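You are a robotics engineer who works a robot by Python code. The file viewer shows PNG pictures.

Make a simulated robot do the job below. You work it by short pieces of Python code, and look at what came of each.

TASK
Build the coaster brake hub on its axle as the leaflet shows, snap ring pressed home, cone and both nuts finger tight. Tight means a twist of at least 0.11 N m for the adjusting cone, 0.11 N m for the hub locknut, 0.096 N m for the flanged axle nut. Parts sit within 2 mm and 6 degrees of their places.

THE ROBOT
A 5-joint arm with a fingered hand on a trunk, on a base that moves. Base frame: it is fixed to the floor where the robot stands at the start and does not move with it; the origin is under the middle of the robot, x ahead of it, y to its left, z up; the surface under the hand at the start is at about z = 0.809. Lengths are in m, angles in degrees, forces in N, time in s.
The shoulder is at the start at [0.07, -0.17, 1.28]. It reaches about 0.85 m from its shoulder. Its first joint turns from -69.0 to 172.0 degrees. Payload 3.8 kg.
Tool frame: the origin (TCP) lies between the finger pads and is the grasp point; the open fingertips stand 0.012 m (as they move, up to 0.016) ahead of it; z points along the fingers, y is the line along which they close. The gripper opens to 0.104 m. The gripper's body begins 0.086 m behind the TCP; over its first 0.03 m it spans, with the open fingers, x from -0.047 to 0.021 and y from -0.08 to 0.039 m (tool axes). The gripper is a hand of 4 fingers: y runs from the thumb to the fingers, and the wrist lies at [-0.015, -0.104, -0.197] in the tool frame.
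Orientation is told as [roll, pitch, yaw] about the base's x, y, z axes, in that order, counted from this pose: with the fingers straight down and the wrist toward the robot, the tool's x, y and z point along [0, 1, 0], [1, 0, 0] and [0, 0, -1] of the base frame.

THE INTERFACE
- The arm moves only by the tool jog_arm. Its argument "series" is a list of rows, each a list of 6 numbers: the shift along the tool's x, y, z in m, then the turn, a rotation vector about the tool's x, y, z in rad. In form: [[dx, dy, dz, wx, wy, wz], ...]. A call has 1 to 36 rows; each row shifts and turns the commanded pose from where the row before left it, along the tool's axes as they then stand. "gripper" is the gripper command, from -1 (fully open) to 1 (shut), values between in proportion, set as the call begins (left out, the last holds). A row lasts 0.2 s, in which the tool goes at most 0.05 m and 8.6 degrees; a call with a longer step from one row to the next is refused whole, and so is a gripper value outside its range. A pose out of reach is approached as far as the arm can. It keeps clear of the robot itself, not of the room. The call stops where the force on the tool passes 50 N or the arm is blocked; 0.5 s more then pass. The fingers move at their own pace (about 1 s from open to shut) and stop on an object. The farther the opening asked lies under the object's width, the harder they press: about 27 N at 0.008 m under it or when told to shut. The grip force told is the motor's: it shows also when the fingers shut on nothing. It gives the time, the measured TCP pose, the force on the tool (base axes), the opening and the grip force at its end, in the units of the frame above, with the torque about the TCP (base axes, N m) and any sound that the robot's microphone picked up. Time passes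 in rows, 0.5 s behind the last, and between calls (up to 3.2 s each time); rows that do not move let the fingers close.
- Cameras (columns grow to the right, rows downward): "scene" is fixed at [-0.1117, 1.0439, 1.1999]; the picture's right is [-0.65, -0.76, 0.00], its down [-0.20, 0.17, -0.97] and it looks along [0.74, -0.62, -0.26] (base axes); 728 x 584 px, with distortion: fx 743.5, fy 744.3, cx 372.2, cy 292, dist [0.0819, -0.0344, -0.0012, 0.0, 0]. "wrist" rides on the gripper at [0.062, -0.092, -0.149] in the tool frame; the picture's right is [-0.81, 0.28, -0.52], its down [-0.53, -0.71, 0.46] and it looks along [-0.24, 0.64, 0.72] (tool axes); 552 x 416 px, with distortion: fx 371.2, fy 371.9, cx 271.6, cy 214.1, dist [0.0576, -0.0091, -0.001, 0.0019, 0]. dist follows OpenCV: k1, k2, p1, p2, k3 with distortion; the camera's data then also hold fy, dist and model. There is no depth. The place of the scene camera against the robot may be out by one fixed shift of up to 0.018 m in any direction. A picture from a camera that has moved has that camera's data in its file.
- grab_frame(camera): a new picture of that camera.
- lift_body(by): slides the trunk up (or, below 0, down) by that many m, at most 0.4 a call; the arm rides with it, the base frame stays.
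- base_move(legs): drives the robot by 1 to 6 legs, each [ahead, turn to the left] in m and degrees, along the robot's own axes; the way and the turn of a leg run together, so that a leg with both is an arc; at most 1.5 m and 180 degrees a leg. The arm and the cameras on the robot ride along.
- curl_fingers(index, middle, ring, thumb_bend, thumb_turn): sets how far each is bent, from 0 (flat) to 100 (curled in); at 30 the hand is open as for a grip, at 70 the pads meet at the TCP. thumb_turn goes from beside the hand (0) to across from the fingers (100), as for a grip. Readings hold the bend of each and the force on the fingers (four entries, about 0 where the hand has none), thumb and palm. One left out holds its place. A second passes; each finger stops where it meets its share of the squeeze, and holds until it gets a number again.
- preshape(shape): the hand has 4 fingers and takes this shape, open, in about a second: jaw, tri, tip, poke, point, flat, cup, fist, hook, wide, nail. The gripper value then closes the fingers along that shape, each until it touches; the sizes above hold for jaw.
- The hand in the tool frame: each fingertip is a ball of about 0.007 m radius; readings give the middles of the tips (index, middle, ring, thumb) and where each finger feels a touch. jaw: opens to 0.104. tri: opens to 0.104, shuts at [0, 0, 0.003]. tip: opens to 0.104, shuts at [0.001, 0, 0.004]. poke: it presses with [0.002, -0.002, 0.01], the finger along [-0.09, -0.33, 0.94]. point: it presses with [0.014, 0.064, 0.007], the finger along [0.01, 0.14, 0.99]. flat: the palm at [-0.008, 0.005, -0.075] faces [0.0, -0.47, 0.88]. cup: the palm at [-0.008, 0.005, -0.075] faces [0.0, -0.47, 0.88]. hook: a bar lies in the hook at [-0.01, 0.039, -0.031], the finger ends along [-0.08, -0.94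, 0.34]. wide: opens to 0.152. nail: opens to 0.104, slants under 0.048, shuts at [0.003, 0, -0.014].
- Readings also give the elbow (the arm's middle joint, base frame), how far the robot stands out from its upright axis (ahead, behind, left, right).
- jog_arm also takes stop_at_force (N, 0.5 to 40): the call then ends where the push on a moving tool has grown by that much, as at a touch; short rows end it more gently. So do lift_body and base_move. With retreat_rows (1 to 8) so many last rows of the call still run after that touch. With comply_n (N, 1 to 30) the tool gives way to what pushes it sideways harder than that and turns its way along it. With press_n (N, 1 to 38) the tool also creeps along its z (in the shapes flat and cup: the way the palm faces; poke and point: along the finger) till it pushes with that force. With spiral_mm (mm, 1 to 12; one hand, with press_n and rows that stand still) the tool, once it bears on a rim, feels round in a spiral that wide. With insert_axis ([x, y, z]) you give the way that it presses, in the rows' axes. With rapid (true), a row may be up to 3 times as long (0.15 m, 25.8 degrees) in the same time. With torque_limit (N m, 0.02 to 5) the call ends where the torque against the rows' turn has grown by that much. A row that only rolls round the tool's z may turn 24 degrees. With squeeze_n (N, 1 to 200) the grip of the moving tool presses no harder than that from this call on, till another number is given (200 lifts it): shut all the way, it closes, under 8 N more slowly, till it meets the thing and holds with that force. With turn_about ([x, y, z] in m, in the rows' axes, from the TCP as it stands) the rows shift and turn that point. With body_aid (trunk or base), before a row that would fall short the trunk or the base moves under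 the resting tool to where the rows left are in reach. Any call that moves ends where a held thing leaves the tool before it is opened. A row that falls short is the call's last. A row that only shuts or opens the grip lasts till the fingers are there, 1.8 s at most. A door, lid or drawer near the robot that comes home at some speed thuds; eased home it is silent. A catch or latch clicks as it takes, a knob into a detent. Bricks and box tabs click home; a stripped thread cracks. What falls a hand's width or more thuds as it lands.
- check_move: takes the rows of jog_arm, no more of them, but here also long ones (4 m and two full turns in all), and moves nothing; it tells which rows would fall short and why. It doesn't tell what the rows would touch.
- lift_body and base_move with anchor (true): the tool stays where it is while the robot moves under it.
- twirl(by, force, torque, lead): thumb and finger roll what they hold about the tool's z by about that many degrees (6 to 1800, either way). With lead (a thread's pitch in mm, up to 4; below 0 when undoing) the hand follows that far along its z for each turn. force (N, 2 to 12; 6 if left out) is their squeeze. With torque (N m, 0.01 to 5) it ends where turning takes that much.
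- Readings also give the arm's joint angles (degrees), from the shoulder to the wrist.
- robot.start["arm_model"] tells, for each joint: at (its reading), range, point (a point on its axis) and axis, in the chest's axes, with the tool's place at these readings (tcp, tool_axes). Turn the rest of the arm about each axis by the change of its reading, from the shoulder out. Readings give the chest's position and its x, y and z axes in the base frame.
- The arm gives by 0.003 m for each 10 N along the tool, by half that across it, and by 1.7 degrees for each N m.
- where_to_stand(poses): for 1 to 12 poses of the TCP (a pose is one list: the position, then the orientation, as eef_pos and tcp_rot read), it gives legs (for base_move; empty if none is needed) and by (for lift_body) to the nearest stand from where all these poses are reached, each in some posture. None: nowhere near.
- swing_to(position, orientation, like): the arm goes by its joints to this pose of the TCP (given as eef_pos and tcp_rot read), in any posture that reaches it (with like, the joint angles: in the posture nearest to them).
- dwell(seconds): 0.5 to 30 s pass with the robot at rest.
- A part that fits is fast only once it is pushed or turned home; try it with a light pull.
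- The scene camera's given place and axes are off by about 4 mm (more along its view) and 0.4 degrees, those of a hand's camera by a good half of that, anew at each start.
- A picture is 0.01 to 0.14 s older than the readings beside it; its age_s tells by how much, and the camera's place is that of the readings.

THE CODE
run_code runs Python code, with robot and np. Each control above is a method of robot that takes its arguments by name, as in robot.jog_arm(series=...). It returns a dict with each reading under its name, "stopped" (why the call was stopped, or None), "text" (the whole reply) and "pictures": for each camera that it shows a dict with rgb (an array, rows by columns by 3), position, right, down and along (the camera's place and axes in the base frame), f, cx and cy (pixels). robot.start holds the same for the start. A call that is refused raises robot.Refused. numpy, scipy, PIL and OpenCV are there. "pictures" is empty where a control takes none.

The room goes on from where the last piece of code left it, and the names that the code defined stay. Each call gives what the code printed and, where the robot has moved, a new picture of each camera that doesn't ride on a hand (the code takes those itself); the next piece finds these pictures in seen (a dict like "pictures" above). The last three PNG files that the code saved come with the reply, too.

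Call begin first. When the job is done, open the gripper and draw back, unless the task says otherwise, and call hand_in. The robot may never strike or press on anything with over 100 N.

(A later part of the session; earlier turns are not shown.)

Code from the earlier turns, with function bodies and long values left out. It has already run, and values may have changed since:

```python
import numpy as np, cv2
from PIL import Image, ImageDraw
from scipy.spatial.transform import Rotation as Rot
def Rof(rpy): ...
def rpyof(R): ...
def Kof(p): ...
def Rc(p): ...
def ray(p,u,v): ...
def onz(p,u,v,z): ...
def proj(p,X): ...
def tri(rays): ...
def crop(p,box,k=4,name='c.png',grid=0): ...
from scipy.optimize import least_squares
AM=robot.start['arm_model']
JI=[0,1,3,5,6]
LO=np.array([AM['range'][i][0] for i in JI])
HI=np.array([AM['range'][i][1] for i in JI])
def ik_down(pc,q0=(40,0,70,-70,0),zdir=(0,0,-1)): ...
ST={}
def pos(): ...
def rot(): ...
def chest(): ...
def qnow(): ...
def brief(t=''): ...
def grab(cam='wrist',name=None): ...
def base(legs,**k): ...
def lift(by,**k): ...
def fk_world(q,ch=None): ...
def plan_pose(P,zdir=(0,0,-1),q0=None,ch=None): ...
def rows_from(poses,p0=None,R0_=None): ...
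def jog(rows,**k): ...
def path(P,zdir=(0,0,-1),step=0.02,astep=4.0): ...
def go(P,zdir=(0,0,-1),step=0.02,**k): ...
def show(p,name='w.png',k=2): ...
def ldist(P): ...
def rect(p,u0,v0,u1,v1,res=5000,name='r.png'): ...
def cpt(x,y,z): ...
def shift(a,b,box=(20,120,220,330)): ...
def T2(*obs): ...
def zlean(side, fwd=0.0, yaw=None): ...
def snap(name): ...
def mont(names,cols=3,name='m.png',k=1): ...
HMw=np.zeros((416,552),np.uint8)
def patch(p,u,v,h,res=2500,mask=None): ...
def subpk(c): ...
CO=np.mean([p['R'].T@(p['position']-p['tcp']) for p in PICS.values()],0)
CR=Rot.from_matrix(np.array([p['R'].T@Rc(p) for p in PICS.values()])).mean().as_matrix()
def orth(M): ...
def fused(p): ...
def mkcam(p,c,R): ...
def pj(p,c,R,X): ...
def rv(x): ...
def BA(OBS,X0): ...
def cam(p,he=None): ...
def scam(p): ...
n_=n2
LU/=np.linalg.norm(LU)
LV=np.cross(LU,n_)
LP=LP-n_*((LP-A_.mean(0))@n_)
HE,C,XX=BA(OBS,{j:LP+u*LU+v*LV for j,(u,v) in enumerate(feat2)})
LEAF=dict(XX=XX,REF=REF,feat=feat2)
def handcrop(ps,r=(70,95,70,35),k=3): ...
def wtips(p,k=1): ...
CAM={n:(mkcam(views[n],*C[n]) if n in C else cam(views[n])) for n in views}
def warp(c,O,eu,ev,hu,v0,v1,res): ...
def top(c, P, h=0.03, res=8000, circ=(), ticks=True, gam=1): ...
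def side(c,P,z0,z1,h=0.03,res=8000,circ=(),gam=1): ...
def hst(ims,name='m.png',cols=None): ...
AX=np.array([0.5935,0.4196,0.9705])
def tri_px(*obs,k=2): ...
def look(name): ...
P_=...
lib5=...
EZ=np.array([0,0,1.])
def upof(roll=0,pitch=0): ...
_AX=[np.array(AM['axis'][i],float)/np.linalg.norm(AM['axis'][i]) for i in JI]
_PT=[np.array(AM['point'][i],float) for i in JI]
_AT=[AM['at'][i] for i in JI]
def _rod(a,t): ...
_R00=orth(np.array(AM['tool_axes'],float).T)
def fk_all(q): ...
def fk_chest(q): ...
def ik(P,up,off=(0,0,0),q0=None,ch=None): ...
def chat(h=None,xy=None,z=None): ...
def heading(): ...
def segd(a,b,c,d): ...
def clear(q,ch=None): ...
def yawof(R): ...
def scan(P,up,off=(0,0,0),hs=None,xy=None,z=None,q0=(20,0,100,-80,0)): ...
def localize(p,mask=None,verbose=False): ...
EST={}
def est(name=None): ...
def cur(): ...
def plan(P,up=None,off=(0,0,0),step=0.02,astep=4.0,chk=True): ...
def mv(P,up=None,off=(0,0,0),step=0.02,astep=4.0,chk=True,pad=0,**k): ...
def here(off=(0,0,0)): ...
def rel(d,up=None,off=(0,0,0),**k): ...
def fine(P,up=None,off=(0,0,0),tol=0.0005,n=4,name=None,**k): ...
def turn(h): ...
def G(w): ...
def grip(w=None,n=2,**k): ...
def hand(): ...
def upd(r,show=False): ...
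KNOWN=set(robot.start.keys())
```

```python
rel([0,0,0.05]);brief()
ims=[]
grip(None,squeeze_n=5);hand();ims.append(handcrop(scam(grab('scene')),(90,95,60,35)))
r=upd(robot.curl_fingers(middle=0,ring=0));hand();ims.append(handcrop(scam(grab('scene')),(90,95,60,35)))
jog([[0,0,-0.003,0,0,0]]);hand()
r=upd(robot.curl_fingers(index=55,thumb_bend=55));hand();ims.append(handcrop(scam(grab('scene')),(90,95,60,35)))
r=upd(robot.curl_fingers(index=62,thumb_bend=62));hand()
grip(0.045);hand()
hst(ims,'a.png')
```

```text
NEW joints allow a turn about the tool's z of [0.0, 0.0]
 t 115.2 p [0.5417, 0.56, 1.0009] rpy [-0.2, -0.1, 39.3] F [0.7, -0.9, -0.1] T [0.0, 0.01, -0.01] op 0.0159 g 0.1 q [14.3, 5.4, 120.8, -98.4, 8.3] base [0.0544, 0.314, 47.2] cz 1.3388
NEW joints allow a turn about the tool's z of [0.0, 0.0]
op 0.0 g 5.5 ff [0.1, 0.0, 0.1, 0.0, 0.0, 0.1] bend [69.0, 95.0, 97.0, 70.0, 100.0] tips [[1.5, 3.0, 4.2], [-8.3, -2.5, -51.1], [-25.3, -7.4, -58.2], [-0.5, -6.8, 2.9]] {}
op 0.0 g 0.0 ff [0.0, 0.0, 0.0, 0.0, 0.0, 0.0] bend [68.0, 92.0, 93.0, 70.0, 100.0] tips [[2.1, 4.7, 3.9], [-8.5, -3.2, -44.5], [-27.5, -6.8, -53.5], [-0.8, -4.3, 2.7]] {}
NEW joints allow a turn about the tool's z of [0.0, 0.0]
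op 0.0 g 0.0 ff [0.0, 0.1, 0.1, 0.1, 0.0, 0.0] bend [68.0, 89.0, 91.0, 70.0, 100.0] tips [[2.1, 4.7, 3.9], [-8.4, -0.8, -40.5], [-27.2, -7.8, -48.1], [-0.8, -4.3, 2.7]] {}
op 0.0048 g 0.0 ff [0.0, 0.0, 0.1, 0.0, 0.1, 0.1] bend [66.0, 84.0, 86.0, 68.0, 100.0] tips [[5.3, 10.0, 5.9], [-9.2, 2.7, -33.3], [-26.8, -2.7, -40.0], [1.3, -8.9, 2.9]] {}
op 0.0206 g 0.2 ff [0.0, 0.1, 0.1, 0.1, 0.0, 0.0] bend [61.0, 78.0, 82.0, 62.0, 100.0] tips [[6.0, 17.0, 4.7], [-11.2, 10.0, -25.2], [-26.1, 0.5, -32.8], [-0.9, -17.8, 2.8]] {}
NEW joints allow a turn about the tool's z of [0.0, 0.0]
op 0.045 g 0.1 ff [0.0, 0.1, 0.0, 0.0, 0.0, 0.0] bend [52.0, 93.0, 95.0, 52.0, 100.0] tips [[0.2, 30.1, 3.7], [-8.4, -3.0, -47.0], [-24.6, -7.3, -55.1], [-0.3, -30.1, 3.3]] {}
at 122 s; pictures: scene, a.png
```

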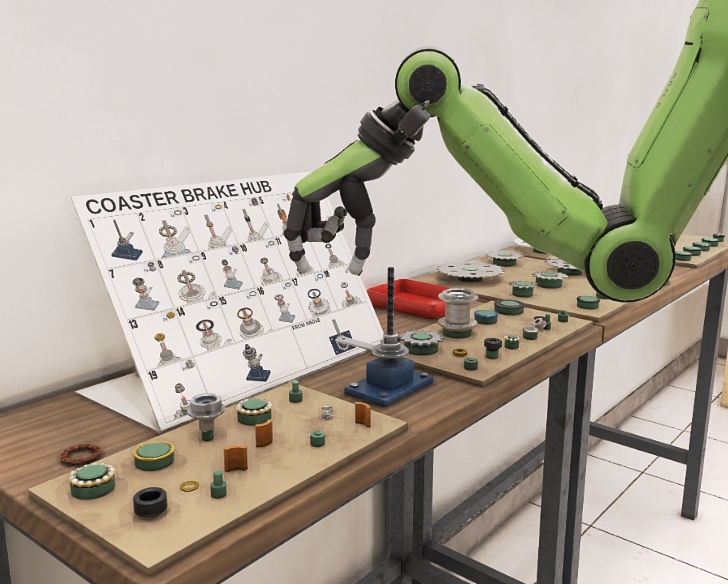

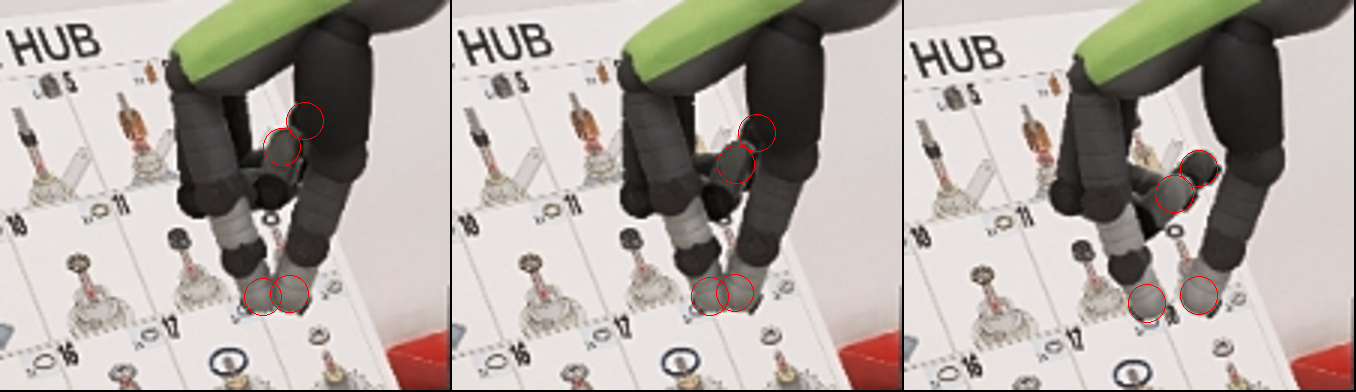

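```python
KNOWN.add("joints allow a turn about the tool's z of")
P_['cage2']=np.array([0.6113,0.6210,0.8252]);OFF=np.array([0,0,0.004])
print(ldist(P_['cage2']))
for o in scan(P_['cage2'],upof(30),OFF,hs=range(30,70,10)): print(o)
grip(0.054,squeeze_n=5)
mv(P_['cage2']+[-0.02,0,0.12],upof(30),OFF);brief()
mv(P_['cage2']+[0,0,0.03],upof(30),OFF);c=fine(P_['cage2']+[0,0,0.03],upof(30),OFF,tol=0.0007);hand()
def tipsw():
    t,R=cur();return t+np.array(ST['fingertips'])@R.T
def sc(): return scam(grab('scene'))
hst([top(c,P_['cage2'],0.04,6000,(0.0207,)),side(sc(),P_['cage2'],0.80,0.88,0.05,6000)],'a.png');print(tipsw())
```

```text
0.06354352788222277
(30, np.float64(9.6), [21.0, -10.0, 66.0, -41.0, 30.0], (np.float64(0.01), 'wrist-table'))
(40, np.float64(7.6), [16.0, -1.0, 75.0, -44.0, 43.0], (np.float64(0.01), 'wrist-table'))
(50, np.float64(5.8), [9.0, 10.0, 82.0, -46.0, 57.0], (np.float64(0.01), 'wrist-table'))
(60, np.float64(4.4), [1.0, 21.0, 88.0, -47.0, 74.0], (np.float64(0.01), 'wrist-table'))
 t 126.0 p [0.5899, 0.6198, 0.9469] rpy [30.3, 0.2, 6.5] F [-0.5, -0.6, -0.3] T [-0.04, 0.05, 0.0] op 0.0526 g 0.0 q [11.5, 6.2, 104.4, -70.0, 52.5] base [0.0544, 0.314, 47.2] cz 1.3389
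fine err [-0.4  0.6 -0.2] rpy [30.  -0.   5.9] n 22 it 2
op 0.0526 g 0.0 ff [0.0, 0.0, 0.0, 0.0, 0.0, 0.0] bend [49.0, 93.0, 95.0, 51.0, 100.0] tips [[0.3, 33.6, 4.2], [-8.4, -3.0, -47.0], [-24.6, -7.3, -55.1], [-0.3, -34.8, 3.4]] {}
[[0.6451 0.6242 0.8554]
 [0.6121 0.5875 0.8954]
 [0.6096 0.569  0.8943]
 [0.5771 0.6163 0.8558]]
at 129 s; pictures: scene, a.png
```

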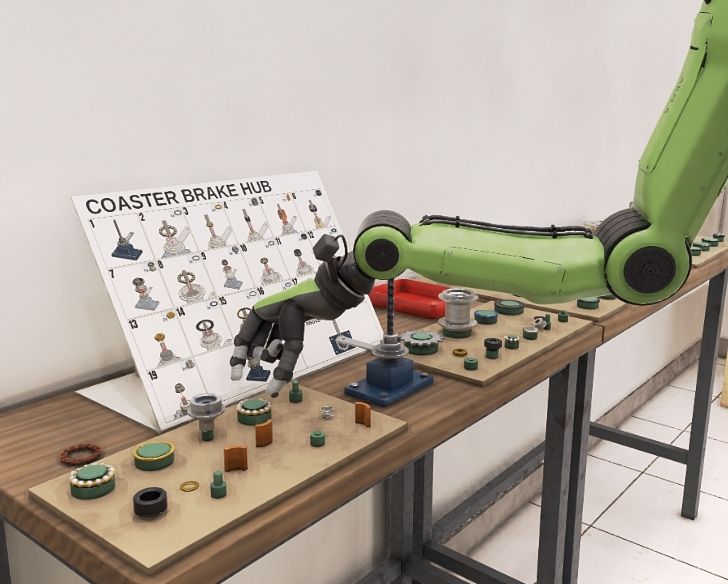

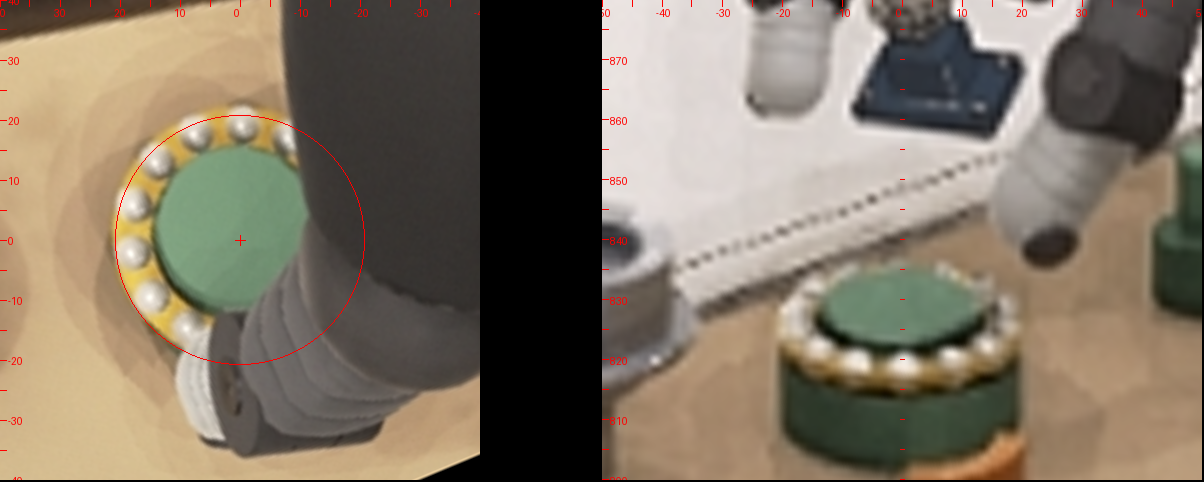

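```python
P_['cage2']=np.array([0.6117,0.6212,0.8252])
mv(P_['cage2'],upof(30),OFF,step=0.008,stop_at_force=4);c=fine(P_['cage2'],upof(30),OFF,tol=0.0005);brief()
grip(None,n=3,squeeze_n=6);hand();brief()
c=est();print(tipsw())
hst([top(c,P_['cage2'],0.04,6000,(0.0207,)),side(sc(),P_['cage2'],0.80,0.88,0.05,6000)],'a.png')
```

```text
fine err [-0.2  0.3 -0.5] rpy [29.8 -0.2  6.5] n 16 it 3
 t 131.7 p [0.6118, 0.6197, 0.8291] rpy [29.8, -0.1, 6.5] F [-0.4, 0.4, 0.2] T [0.05, 0.0, 0.0] op 0.0526 g 0.0 q [11.3, 6.5, 80.3, -45.7, 52.3] base [0.0544, 0.314, 47.2] cz 1.3389
op 0.0354 g 6.2 ff [6.0, 0.0, 0.1, 0.0, 5.4, 0.0] bend [56.0, 98.0, 100.0, 56.0, 100.0] tips [[1.1, 25.0, 3.9], [-9.4, -2.4, -55.0], [-25.2, -6.1, -63.9], [-0.7, -27.3, 3.2]] {'touch': [[0.0, 0.0199, 0.0038], None, None, [0.0, -0.0208, 0.0031]]}
 t 133.6 p [0.6117, 0.6197, 0.8289] rpy [29.8, -0.1, 6.5] F [1.0, 0.1, 0.6] T [0.01, 0.0, 0.0] op 0.0354 g 6.2 q [11.3, 6.5, 80.3, -45.7, 52.3] base [0.0544, 0.314, 47.2] cz 1.3389
[[0.6365 0.6246 0.8263]
 [0.6135 0.5833 0.8721]
 [0.6119 0.5649 0.8719]
 [0.5848 0.6167 0.8258]]
at 134 s; pictures: scene, a.png
```

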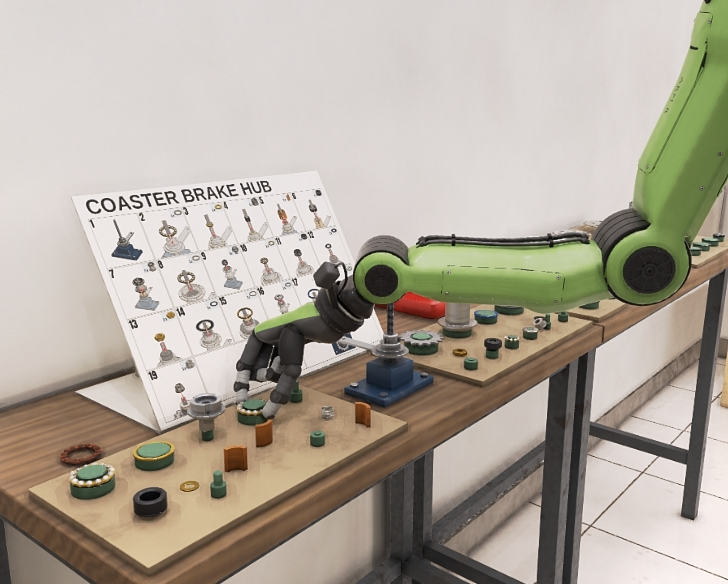

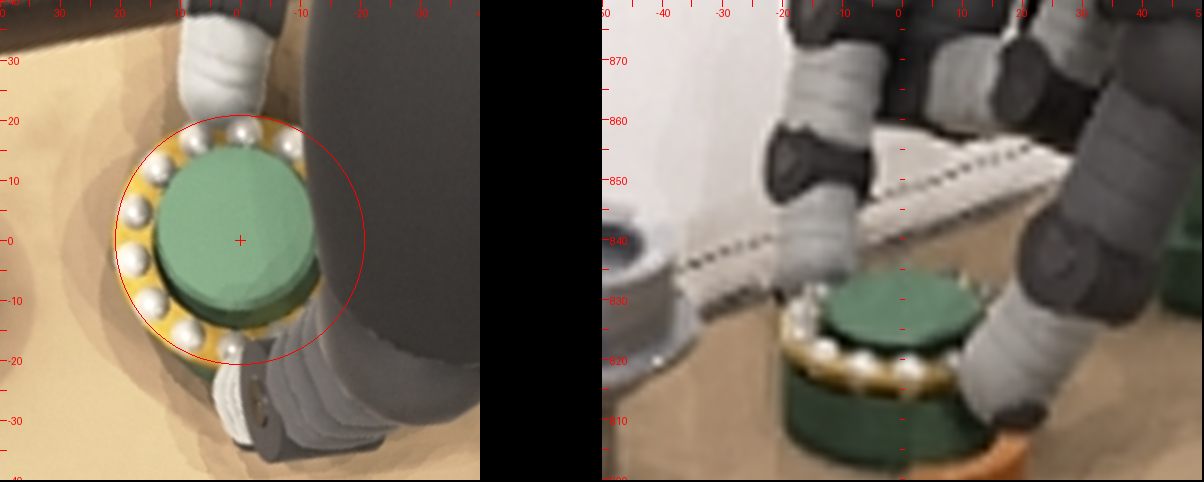

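```python
rel([0,0,0.02],off=OFF,step=0.005);hand()
rel([-0.02,0,0.06],off=OFF);hand();c=est();O=here([0,-0.0004,0.0035])
hst([top(c,O,0.03,7000,(0.0207,0.015)),side(sc(),O,O[2]-0.03,O[2]+0.03,0.04,7000,[(0.0207,O[2])])],'a.png')
```

```text
op 0.0361 g 6.2 ff [5.8, 0.1, 0.0, 0.0, 5.8, 0.0] bend [56.0, 100.0, 100.0, 56.0, 100.0] tips [[-0.5, 24.7, 3.4], [-9.0, -1.6, -56.8], [-25.2, -5.0, -65.5], [-0.7, -27.3, 3.2]] {'touch': [[0.0002, 0.0202, 0.0041], None, None, [0.0, -0.0207, 0.0037]]}
op 0.0364 g 6.1 ff [5.7, 0.0, 0.0, 0.0, 5.7, 0.1] bend [56.0, 100.0, 100.0, 56.0, 100.0] tips [[-1.1, 24.0, 4.0], [-8.9, -1.6, -59.1], [-25.5, -3.6, -65.6], [1.1, -27.3, 3.1]] {'touch': [[-0.0013, 0.0196, 0.005], None, None, [0.001, -0.0223, 0.0043]]}
at 136 s; pictures: scene, a.png
```

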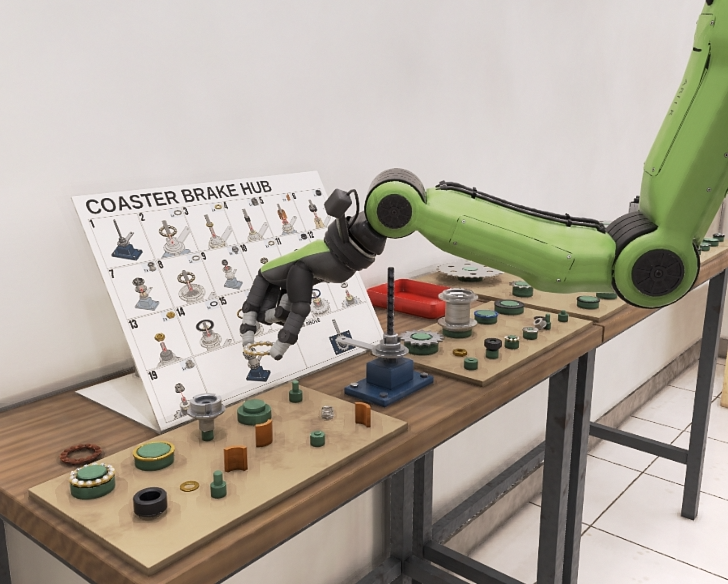

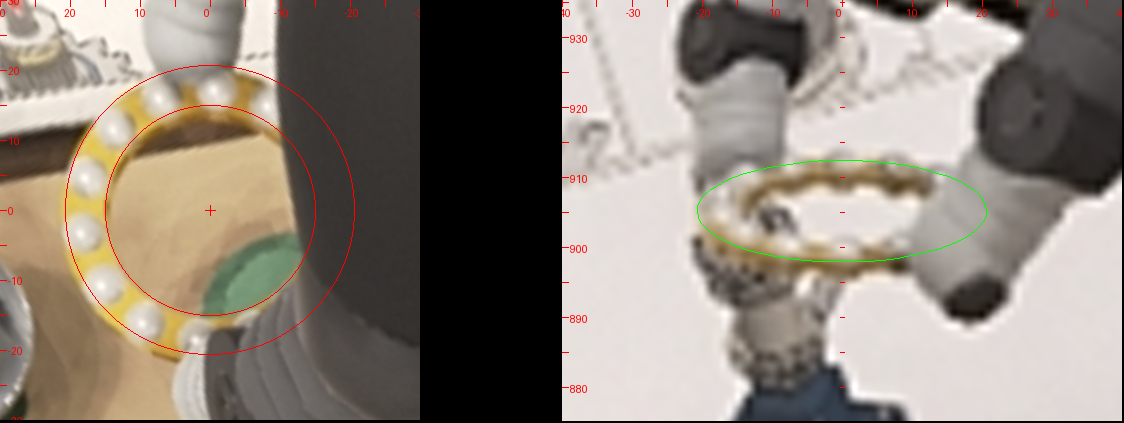

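```python
OF=np.array([0,-0.001,0.0035]);U=upof(30)
def axp(z,dx=0,dy=0): return np.array([AX[0]+dx,AX[1]+dy,z])
mv([0.585,0.60,1.0],U,OF);turn(30);hand()
mv(axp(0.99),U,OF);c=fine(axp(0.985),U,OF,tol=0.001);brief()
r=mv(axp(0.885),U,OF,step=0.01,stop_at_force=3);c=fine(axp(0.885),U,OF,tol=0.0007);hand();brief()
O=here(OF)
hst([top(c,axp(O[2]),0.03,7000,(0.0207,0.015)),side(sc(),AX,0.84,0.98,0.06,4500,[(0.0207,O[2])])],'a.png')
```

```text
op 0.0364 g 5.8 ff [5.6, 0.0, 0.0, 0.0, 5.6, 0.1] bend [56.0, 100.0, 100.0, 55.0, 100.0] tips [[1.0, 25.0, 3.7], [-8.9, -1.6, -59.1], [-25.5, -3.6, -65.6], [0.3, -26.8, 3.3]] {'touch': [[0.0005, 0.0203, 0.0036], None, None, [0.0014, -0.0204, 0.0033]]}
fine err [0.2 0.2 0.2] rpy [ 29.9   0.  -11. ] n 80 it 1
 t 141.7 p [0.5937, 0.4181, 0.9886] rpy [30.0, 0.0, -11.0] F [0.1, -0.2, 0.4] T [0.04, -0.02, 0.03] op 0.0364 g 5.9 q [3.8, 7.2, 123.5, -81.5, 53.8] base [0.0571, 0.3165, 29.8] cz 1.3389
fine err [ 0.1 -0.1 -0.7] rpy [30.  -0.2 -9.1] n 42 it 2
op 0.0377 g 6.0 ff [5.3, 0.1, 0.0, 0.0, 5.3, 0.0] bend [56.0, 100.0, 100.0, 53.0, 100.0] tips [[1.0, 25.0, 3.7], [-8.9, -1.6, -59.1], [-25.5, -3.6, -65.6], [-0.1, -27.8, 2.2]] {'touch': [[0.0, 0.0199, 0.0042], None, None, [0.0008, -0.0207, 0.0021]]}
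 t 147.1 p [0.594, 0.4175, 0.8888] rpy [30.0, -0.2, -9.1] F [0.2, 0.0, -0.6] T [0.03, -0.01, 0.0] op 0.0377 g 6.0 q [-2.4, 6.3, 108.8, -60.3, 52.2] base [0.0571, 0.3165, 29.8] cz 1.3389
at 147 s; pictures: scene, a.png
```

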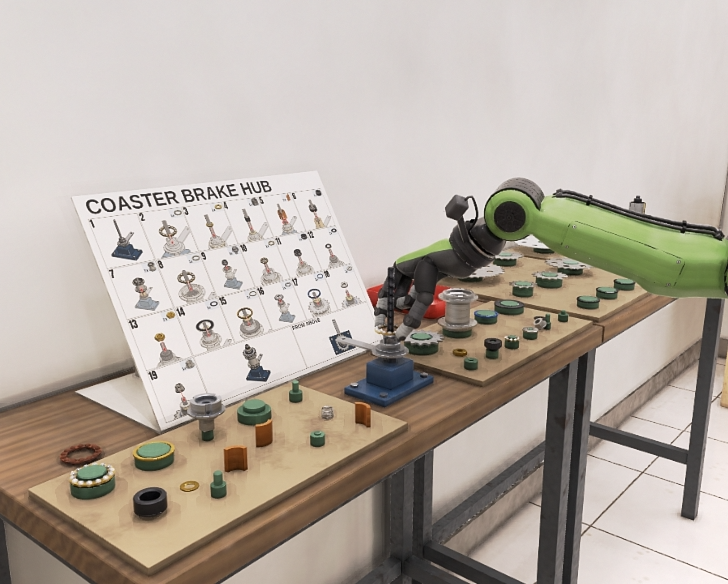

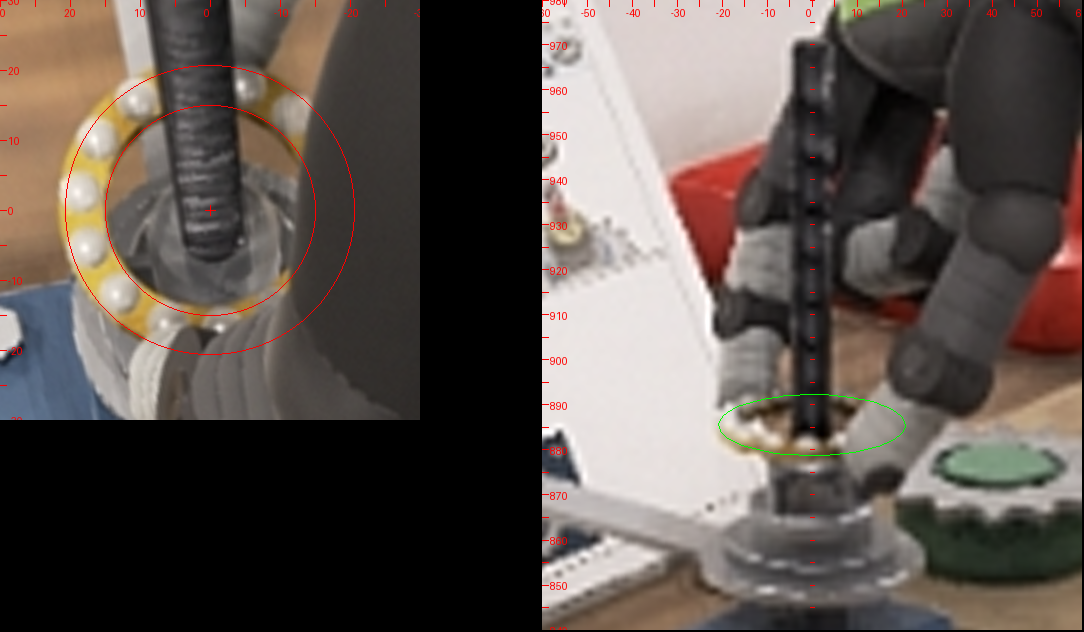

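```python
r=mv(axp(0.871,-0.0003,-0.0002),U,OF,step=0.004,stop_at_force=2);c=fine(axp(0.871,-0.0003,-0.0002),U,OF,tol=0.0005);brief()
r=mv(axp(0.8635,-0.0003,-0.0002),U,OF,step=0.002,stop_at_force=2);c=est();hand();brief()
O=here(OF);print(O)
hst([top(c,axp(O[2]),0.03,7000,(0.0207,0.015)),side(sc(),AX,0.84,0.90,0.04,7000,[(0.0207,O[2])])],'a.png')
```

```text
fine err [ 0.6 -0.1 -0.4] rpy [30.4 -0.1 -9.3] n 35 it 4
 t 150.6 p [0.5931, 0.4177, 0.875] rpy [30.4, -0.1, -9.4] F [0.7, 0.3, 0.9] T [0.02, 0.04, 0.03] op 0.0374 g 6.0 q [-3.1, 6.1, 106.5, -57.1, 52.6] base [0.0571, 0.3165, 29.8] cz 1.3389
op 0.0369 g 6.4 ff [5.8, 0.0, 0.1, 0.0, 5.7, 0.0] bend [56.0, 100.0, 100.0, 56.0, 100.0] tips [[-0.3, 25.3, 4.0], [-8.9, -1.6, -59.1], [-25.5, -3.6, -65.6], [-0.7, -27.8, 2.9]] {'touch': [[-0.0009, 0.02, 0.0041], None, None, [-0.0007, -0.0208, 0.0036]]}
 t 151.7 p [0.5944, 0.4177, 0.8683] rpy [30.1, 0.2, -9.4] F [-0.2, -0.2, 1.5] T [0.03, -0.01, 0.02] op 0.0369 g 6.4 q [-2.8, 6.0, 105.0, -56.4, 52.4] base [0.0571, 0.3165, 29.8] cz 1.3389
[0.5933 0.42   0.8647]
at 152 s; pictures: scene, a.png
```

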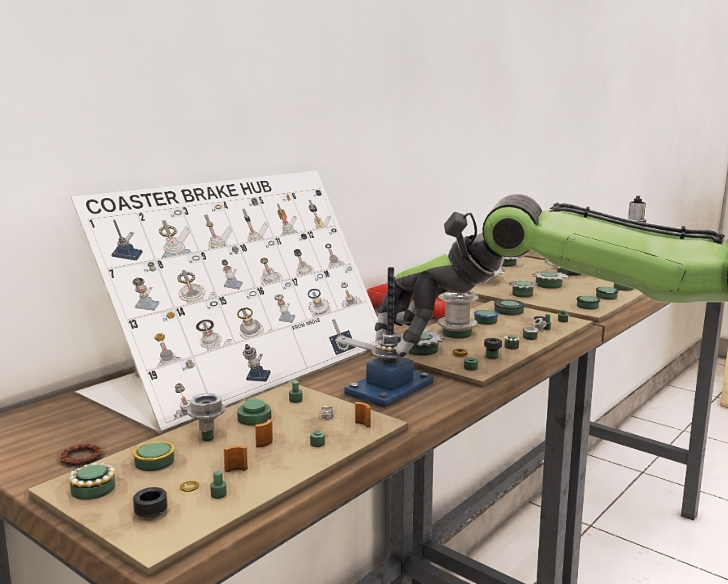

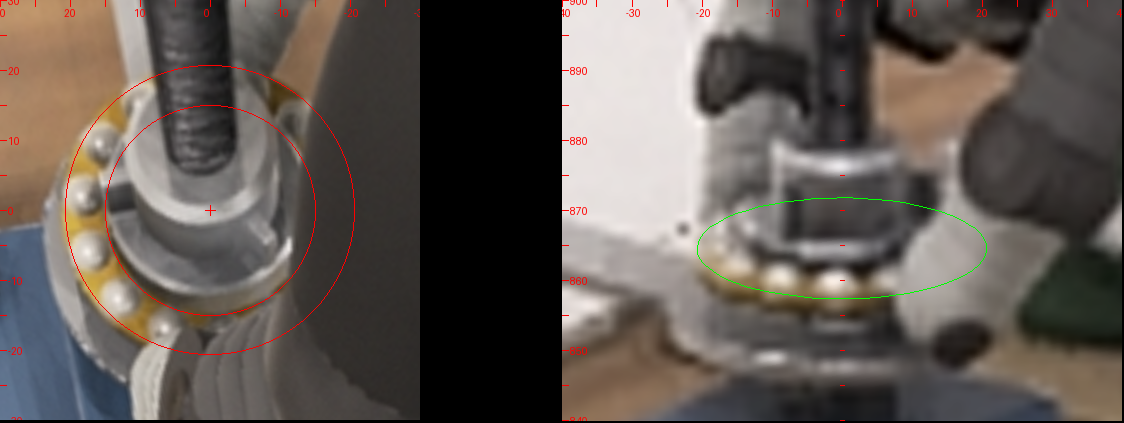

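```python
grip(0.052,n=3);hand();brief()
mv(axp(0.90),U,OF,step=0.01);c=est('e1')
mv(axp(1.0),U,OF);brief()
hst([top(c,axp(0.8635),0.03,7000,(0.0207,0.015)),side(sc(),AX,0.84,0.90,0.04,7000,[(0.0207,0.8625)])],'a.png')
```

```text
op 0.0519 g 0.1 ff [0.1, 0.0, 0.1, 0.0, 0.0, 0.0] bend [50.0, 93.0, 95.0, 50.0, 100.0] tips [[-1.4, 33.1, 4.1], [-9.6, -4.2, -48.3], [-25.2, -7.5, -54.3], [0.4, -33.9, 3.0]] {}
 t 153.2 p [0.5931, 0.4183, 0.8665] rpy [30.1, 0.2, -9.4] F [0.5, 0.6, 0.6] T [-0.01, -0.04, 0.0] op 0.0519 g 0.1 q [-2.8, 6.0, 104.9, -56.2, 52.4] base [0.0571, 0.3165, 29.8] cz 1.3389
 t 156.2 p [0.593, 0.4166, 1.0054] rpy [29.9, -0.1, -11.2] F [-0.1, 0.8, 0.2] T [0.02, 0.0, -0.01] op 0.0518 g 0.1 q [5.2, 7.3, 125.7, -85.0, 53.8] base [0.0571, 0.3165, 29.8] cz 1.3388
at 156 s; pictures: scene, a.png
```

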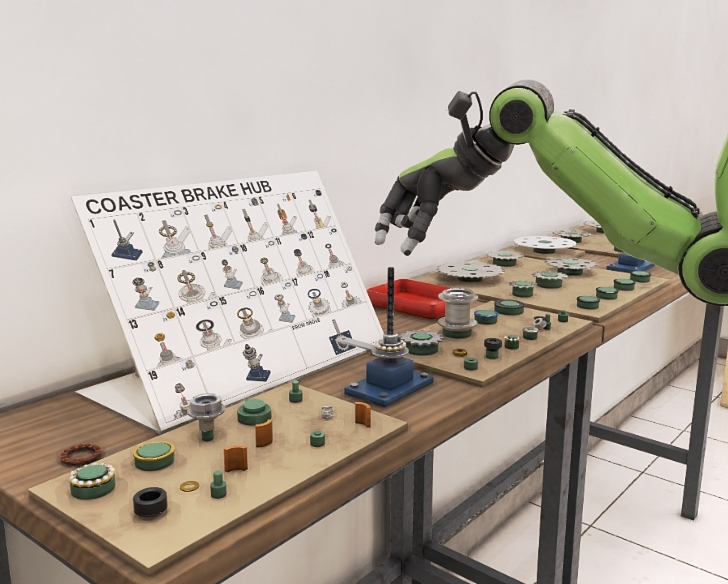

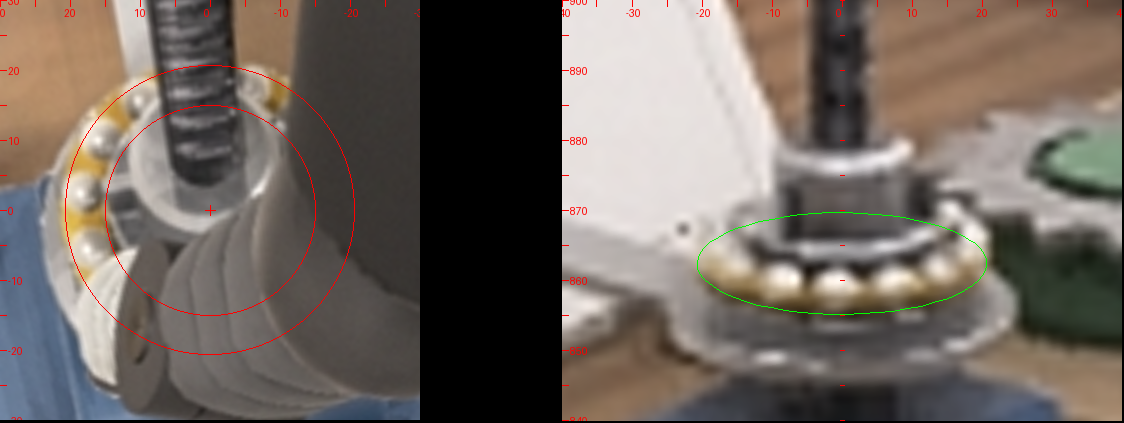

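```python
P_['washer']=np.array([0.5153,0.7550,0.8110])
print(tri_px(('d1',694,345),('d4',592-552,556-416),k=1) if 0 else '')
for o in scan([*P_['washer'][:2],0.803],upof(),hs=range(40,75,4)): print(o)
mv(cpt(0.55,-0.157,1.02),upof());turn(48)
upd(robot.preshape(shape='nail'));grip(0.028,squeeze_n=20);hand()
mv([*P_['washer'][:2],0.87],upof());c=est('e2');brief()
hst([top(c,P_['washer'],0.08,4000,(0.009,0.055)),top(CAM['s2'],P_['washer'],0.08,4000,(0.009,0.055))],'a.png')
```

```text
(40, np.float64(66.1), [36.0, -15.0, 40.0, -42.0, -21.0], (np.float64(0.009), 'wrist-table'))
(44, np.float64(64.5), [32.0, -12.0, 48.0, -45.0, -17.0], (np.float64(0.009), 'wrist-table'))
(48, np.float64(62.7), [29.0, -9.0, 54.0, -47.0, -13.0], (np.float64(0.009), 'wrist-table'))
(52, np.float64(60.8), [27.0, -5.0, 59.0, -49.0, -8.0], (np.float64(0.009), 'wrist-table'))
(56, np.float64(58.8), [24.0, -2.0, 63.0, -51.0, -3.0], (np.float64(0.009), 'wrist-table'))
(60, np.float64(56.7), [22.0, 2.0, 67.0, -52.0, 3.0], (np.float64(0.009), 'wrist-table'))
(64, np.float64(54.5), [19.0, 6.0, 71.0, -53.0, 9.0], (np.float64(0.009), 'wrist-table'))
(68, np.float64(52.2), [16.0, 10.0, 74.0, -55.0, 16.0], (np.float64(0.009), 'wrist-table'))
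(72, np.float64(49.8), [14.0, 14.0, 77.0, -56.0, 23.0], (np.float64(0.009), 'wrist-table'))
op 0.028 g 0.0 ff [0.0, 0.0, 0.0, 0.0, 0.1, 0.0] bend [71.0, 93.0, 95.0, 50.0, 100.0] tips [[1.3, 21.3, -13.5], [-9.2, -4.7, -47.0], [-25.0, -6.9, -55.3], [1.0, -21.4, -15.3]] {}
 t 166.6 p [0.5153, 0.7539, 0.8686] rpy [0.3, 0.1, 63.1] F [0.7, -0.2, 0.1] T [-0.01, 0.03, -0.04] op 0.0282 g 0.1 q [27.4, -8.7, 70.6, -62.0, -12.6] base [0.0526, 0.3126, 48.9] cz 1.3389
at 167 s; pictures: scene, a.png
```

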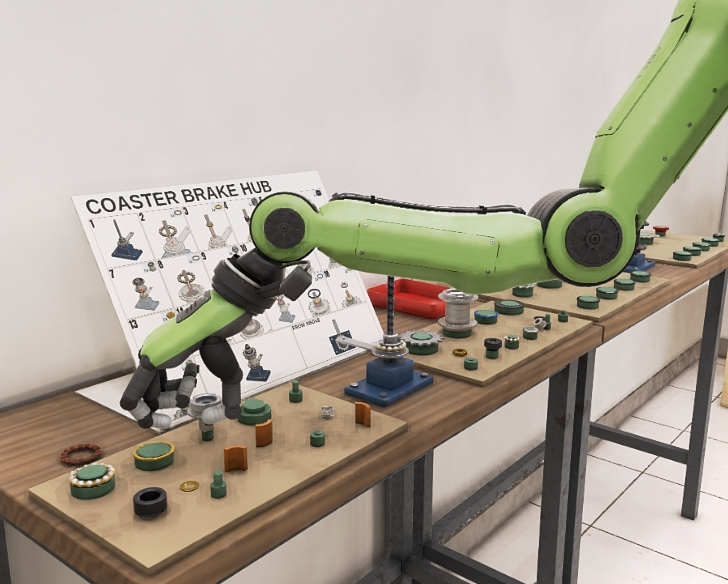

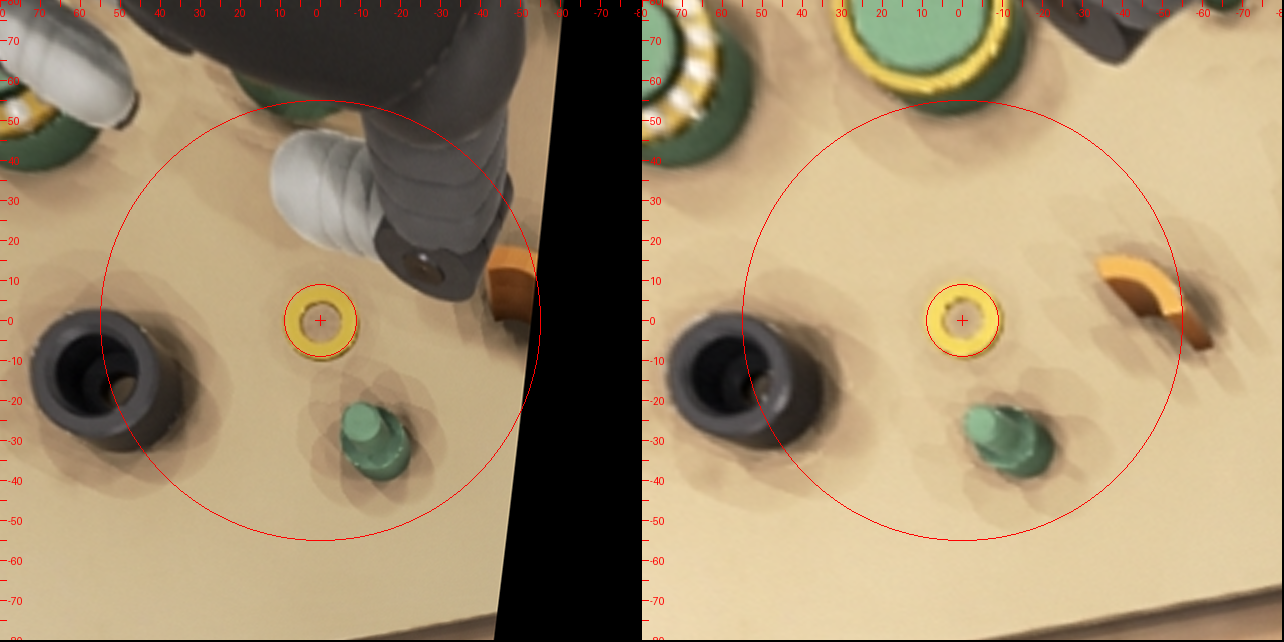

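```python
ON=np.array([0.0015,0,-0.0145]);U0=upof()
T=np.r_[0.5151,0.7549,0.83]
mv(T,U0,ON,step=0.01,stop_at_force=4);c=fine(T,U0,ON,tol=0.0005)
T[2]=0.8225
mv(T,U0,ON,step=0.003,stop_at_force=2);c=fine(T,U0,ON,tol=0.0005);brief();hand()
a1=top(c,P_['washer'],0.03,7000,(0.009,))
r=jog([[0]*6]*8,press_n=3);print(r['text']);c=est();print(here(ON),tipsw())
hst([a1,top(c,P_['washer'],0.03,7000,(0.009,)),side(sc(),P_['washer'],0.79,0.85,0.05,7000)],'a.png')
```

```text
fine err [-0.3  0.4 -0.1] rpy [-0.1  0.1 62.5] n 0 it 1
fine err [-0.   0.4 -0.3] rpy [-0.  -0.2 62.1] n 0 it 0
 t 170.9 p [0.5161, 0.7541, 0.8084] rpy [0.0, -0.2, 62.1] F [0.4, -0.4, -0.2] T [0.01, -0.04, 0.03] op 0.0282 g 0.0 q [28.0, -8.0, 57.4, -49.0, -11.6] base [0.0526, 0.3126, 48.9] cz 1.3389
op 0.0282 g 0.0 ff [0.0, 0.0, 0.1, 0.0, 0.0, 0.1] bend [71.0, 93.0, 95.0, 50.0, 100.0] tips [[1.3, 21.3, -13.5], [-9.2, -4.7, -47.0], [-25.0, -6.9, -55.3], [1.0, -21.4, -15.3]] {}
time: 172.6
eef_pos: [0.5154, 0.7531, 0.8016]
tcp_rot: [0.0, -0.2, 62.1]
ft_force: [1.1, -0.7, 2.9]
mean force: [0.07, -0.09, 0.61]
ft_torque: [0.01, -0.03, -0.01]
opening: 0.0283
grip_force: 0.0
shape: nail
bend: [71.0, 93.0, 95.0, 50.0, 100.0]
finger forces: [2.1, 0.1, 0.1, 0.0, 0.8, 0.0]
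fingertips: [[0.0013, 0.0213, -0.0135], [-0.0092, -0.0047, -0.047], [-0.025, -0.0069, -0.0553], [0.001, -0.0214, -0.0153]]
touch: [[0.0063, 0.0161, -0.0076], -, -, [0.0012, -0.0224, -0.0076]]
joint angles: [28.5, -7.9, 0.0, 55.1, 0.0, -47.1, -11.6]
elbow: [0.3156, 0.4268, 1.0587]
joints allow a turn about the tool's z of: [0.0, 0.0]
trunk travel left (down, up): [-0.791, 0.149]
robot x, y, heading: [0.0526, 0.3125, 48.9]
stands out: [0.694, 0.272, 0.309, 0.309]
chest position: [0.0546, 0.3142, 1.3391]
chest axes: [[0.6563, 0.7545, 0.0006], [-0.7545, 0.6563, 0.0001], [-0.0003, -0.0005, 1.0]]
[0.5149 0.7538 0.8159] [[0.525  0.7726 0.815 ]
 [0.5221 0.7446 0.8484]
 [0.535  0.7352 0.8567]
 [0.5053 0.7347 0.8166]]
at 173 s; pictures: scene
```

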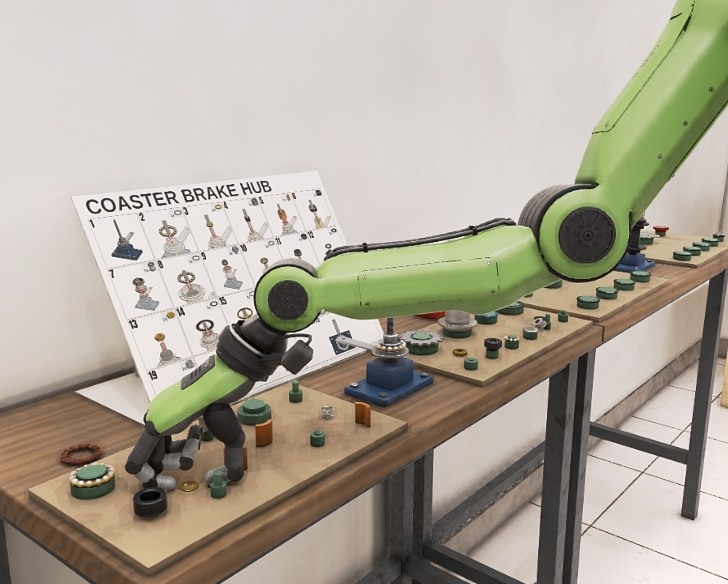

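View /workdir/runs/start0/a.png

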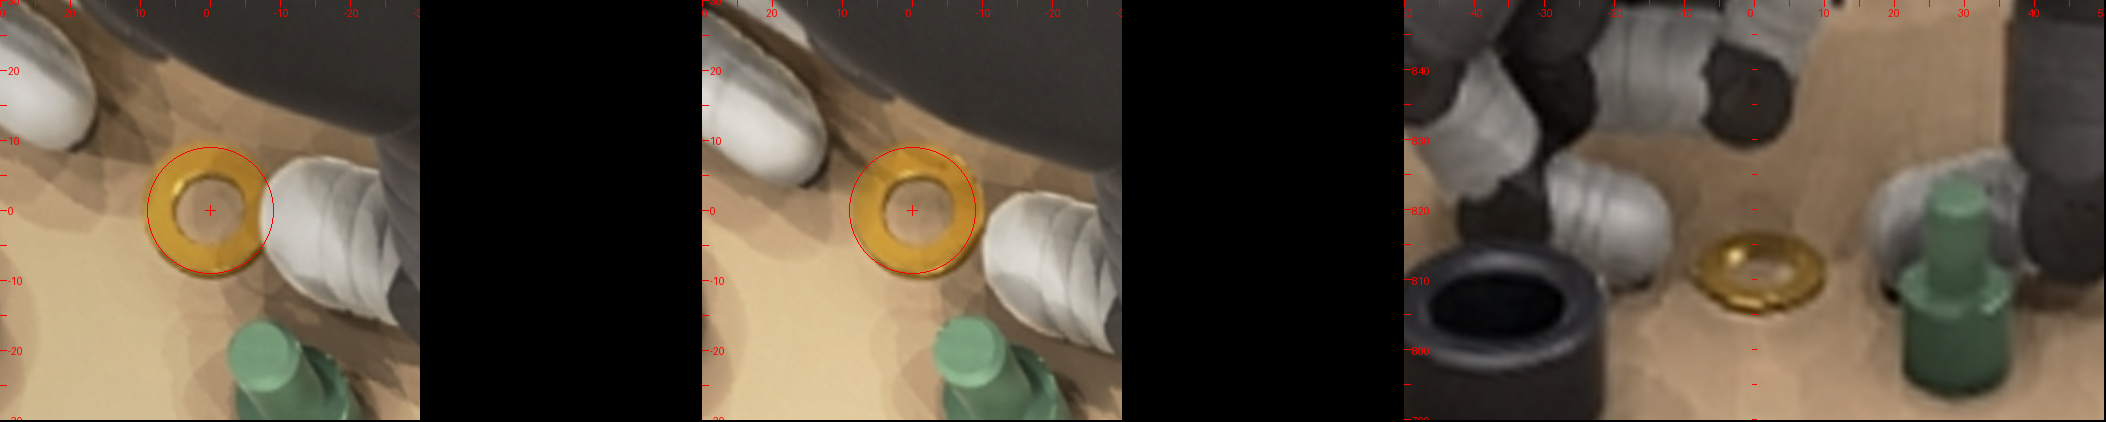

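```python
def hst(ims,name='m.png',cols=None):
    cols=cols or len(ims);rows=[]
    for i in range(0,len(ims),cols):
        g=ims[i:i+cols];H=max(a.shape[0] for a in g);rows.append(np.hstack([np.pad(a,((0,H-a.shape[0]+2),(0,2),(0,0))) for a in g]))
    Wd=max(r.shape[1] for r in rows);im=Image.fromarray(np.vstack([np.pad(r,((0,0),(0,Wd-r.shape[1]),(0,0))) for r in rows]))
    if max(im.size)>1900: k=1900/max(im.size);im=im.resize((int(im.width*k),int(im.height*k)),Image.LANCZOS)
    im.save(name)
r=jog([[0]*6]*6,gripper=1,squeeze_n=5,press_n=3);hand();brief();c=est();a1=top(c,P_['washer'],0.025,7000,(0.009,))
rel([0,0,0.024],off=ON,step=0.008);hand();c=est();O=here([0.0015,0,-0.009])
hst([a1,top(c,O,0.025,7000,(0.009,)),side(sc(),O,O[2]-0.025,O[2]+0.025,0.04,7000,[(0.009,O[2])])],'a.png')
```

```text
op 0.0136 g 5.1 ff [6.7, 0.0, 0.0, 0.0, 6.0, 0.1] bend [73.0, 97.0, 99.0, 50.0, 100.0] tips [[3.6, 13.0, -13.8], [-9.2, -4.9, -53.3], [-25.0, -6.8, -60.9], [1.8, -16.5, -14.8]] {'touch': [[0.0027, 0.0093, -0.0074], None, None, [0.0001, -0.0109, -0.0061]]}
 t 174.3 p [0.5156, 0.7536, 0.8021] rpy [-0.1, -0.4, 61.9] F [-0.1, 0.3, 3.1] T [-0.01, 0.0, -0.03] op 0.0136 g 5.1 q [28.5, -7.9, 55.2, -47.1, -11.6] base [0.0526, 0.3125, 48.9] cz 1.3391
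op 0.0132 g 2.8 ff [2.7, 0.0, 0.0, 0.1, 2.8, 0.0] bend [73.0, 97.0, 99.0, 50.0, 100.0] tips [[3.8, 12.1, -12.6], [-9.0, -3.7, -53.8], [-25.2, -6.2, -61.5], [3.4, -15.9, -15.2]] {'touch': [[0.0004, 0.0083, -0.0069], None, None, [-0.0005, -0.0098, -0.0067]]}
at 175 s; pictures: scene, a.png
```

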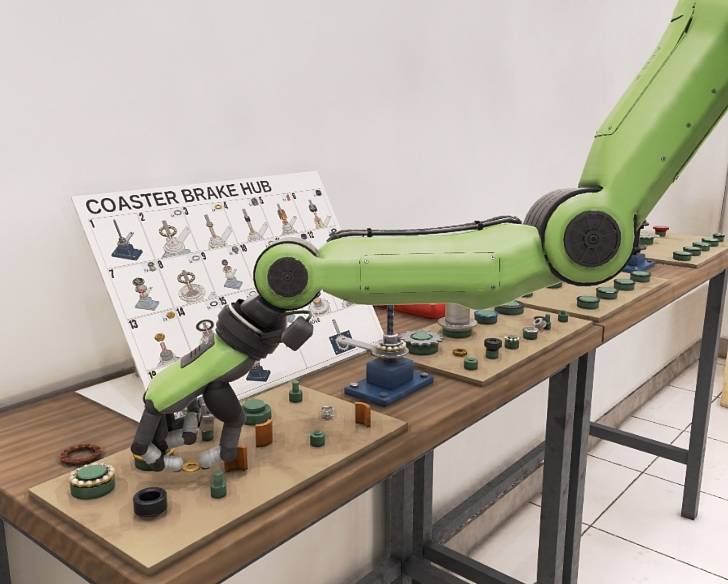

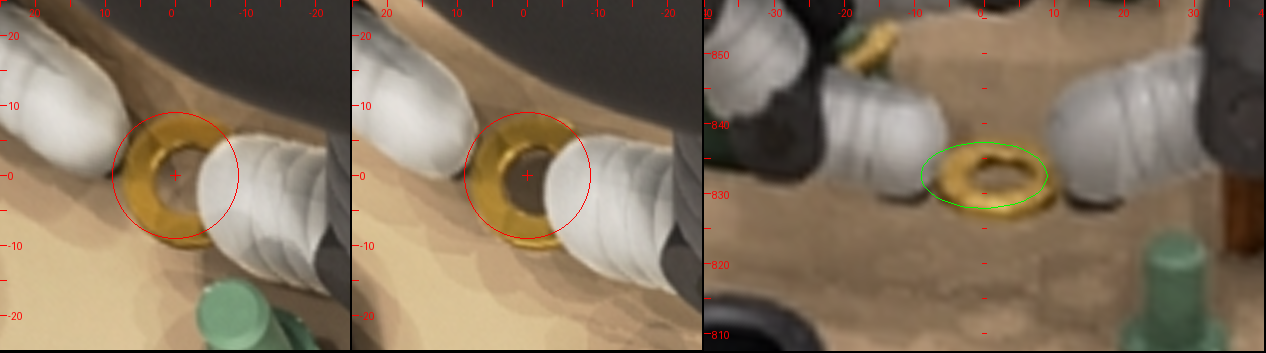

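```python
OF=np.array([0.0015,-0.0015,-0.008])
mv([0.50,0.72,1.0],U0,OF);hand();mv(cpt(0.57,-0.12,1.0),U0,OF);turn(28);hand()
mv(axp(0.99),U0,OF);c=fine(axp(0.978),U0,OF,tol=0.0005);brief();hand()
def pair(c,O,rs,h=0.016,res=14000,gam=1,name='a.png',dz=0.02):
    s_=sc();hst([top(c,O,h,res,rs,gam=gam),side(s_,O,O[2]-dz,O[2]+2*h-dz,h*1.3,res,[(r,O[2]) for r in rs],gam=gam)],name);LAST.update(c=c,s=s_,O=np.array(O))
def solve(dx,dy,du,dz):
    c,s_,O=LAST['c'],LAST['s'],LAST['O'];a=O+np.array([dx,dy,0])*1e-3;f=O-s_['position'];f[2]=0;f/=np.linalg.norm(f);b=O+np.cross(f,EZ)*du*1e-3+EZ*dz*1e-3
    nn=lambda v:v/np.linalg.norm(v)
    X,e=tri([(c['position'],nn(a-c['position'])),(s_['position'],nn(b-s_['position']))]);off=c['R'].T@(X-c['tcp']);print('X',X,'res',np.round(e[0]*2e3,2),'off',off*1e3);return off
LAST={}
pair(c,here(OF),(0.009,0.00515));print(here(OF))
```

```text
op 0.0131 g 2.9 ff [2.6, 0.2, 0.0, 0.1, 2.6, 0.0] bend [73.0, 97.0, 99.0, 50.0, 100.0] tips [[3.8, 12.1, -12.6], [-9.0, -3.7, -53.8], [-25.2, -6.2, -61.5], [3.4, -15.9, -15.2]] {'touch': [[0.0005, 0.0083, -0.0071], None, None, [0.0003, -0.0099, -0.0069]]}
op 0.0131 g 2.9 ff [2.4, 0.0, 0.0, 0.0, 2.5, 0.0] bend [73.0, 97.0, 99.0, 50.0, 100.0] tips [[3.8, 12.1, -12.6], [-9.0, -3.7, -53.8], [-25.2, -6.2, -61.5], [3.4, -15.9, -15.2]] {'touch': [[0.0016, 0.0081, -0.0065], None, None, [0.0013, -0.0094, -0.0063]]}
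fine err [ 0.5 -0.1 -0.4] rpy [ 0.  -0.1 27.3] n 56 it 1
 t 183.1 p [0.5944, 0.4208, 0.9721] rpy [-0.1, -0.1, 27.3] F [0.2, 0.9, 0.0] T [-0.01, -0.01, 0.0] op 0.0131 g 3.1 q [13.9, 0.0, 114.2, -91.0, 0.1] base [0.0579, 0.3123, 27.6] cz 1.3397
op 0.0131 g 3.1 ff [2.5, 0.0, 0.1, 0.1, 2.5, 0.1] bend [73.0, 97.0, 99.0, 50.0, 100.0] tips [[3.8, 12.1, -12.6], [-9.0, -3.7, -53.8], [-25.2, -6.2, -61.5], [3.4, -15.9, -15.2]] {'touch': [[0.0018, 0.0076, -0.007], None, None, [0.0007, -0.0092, -0.007]]}
[0.593  0.4197 0.9784]
at 183 s; pictures: scene, a.png
```

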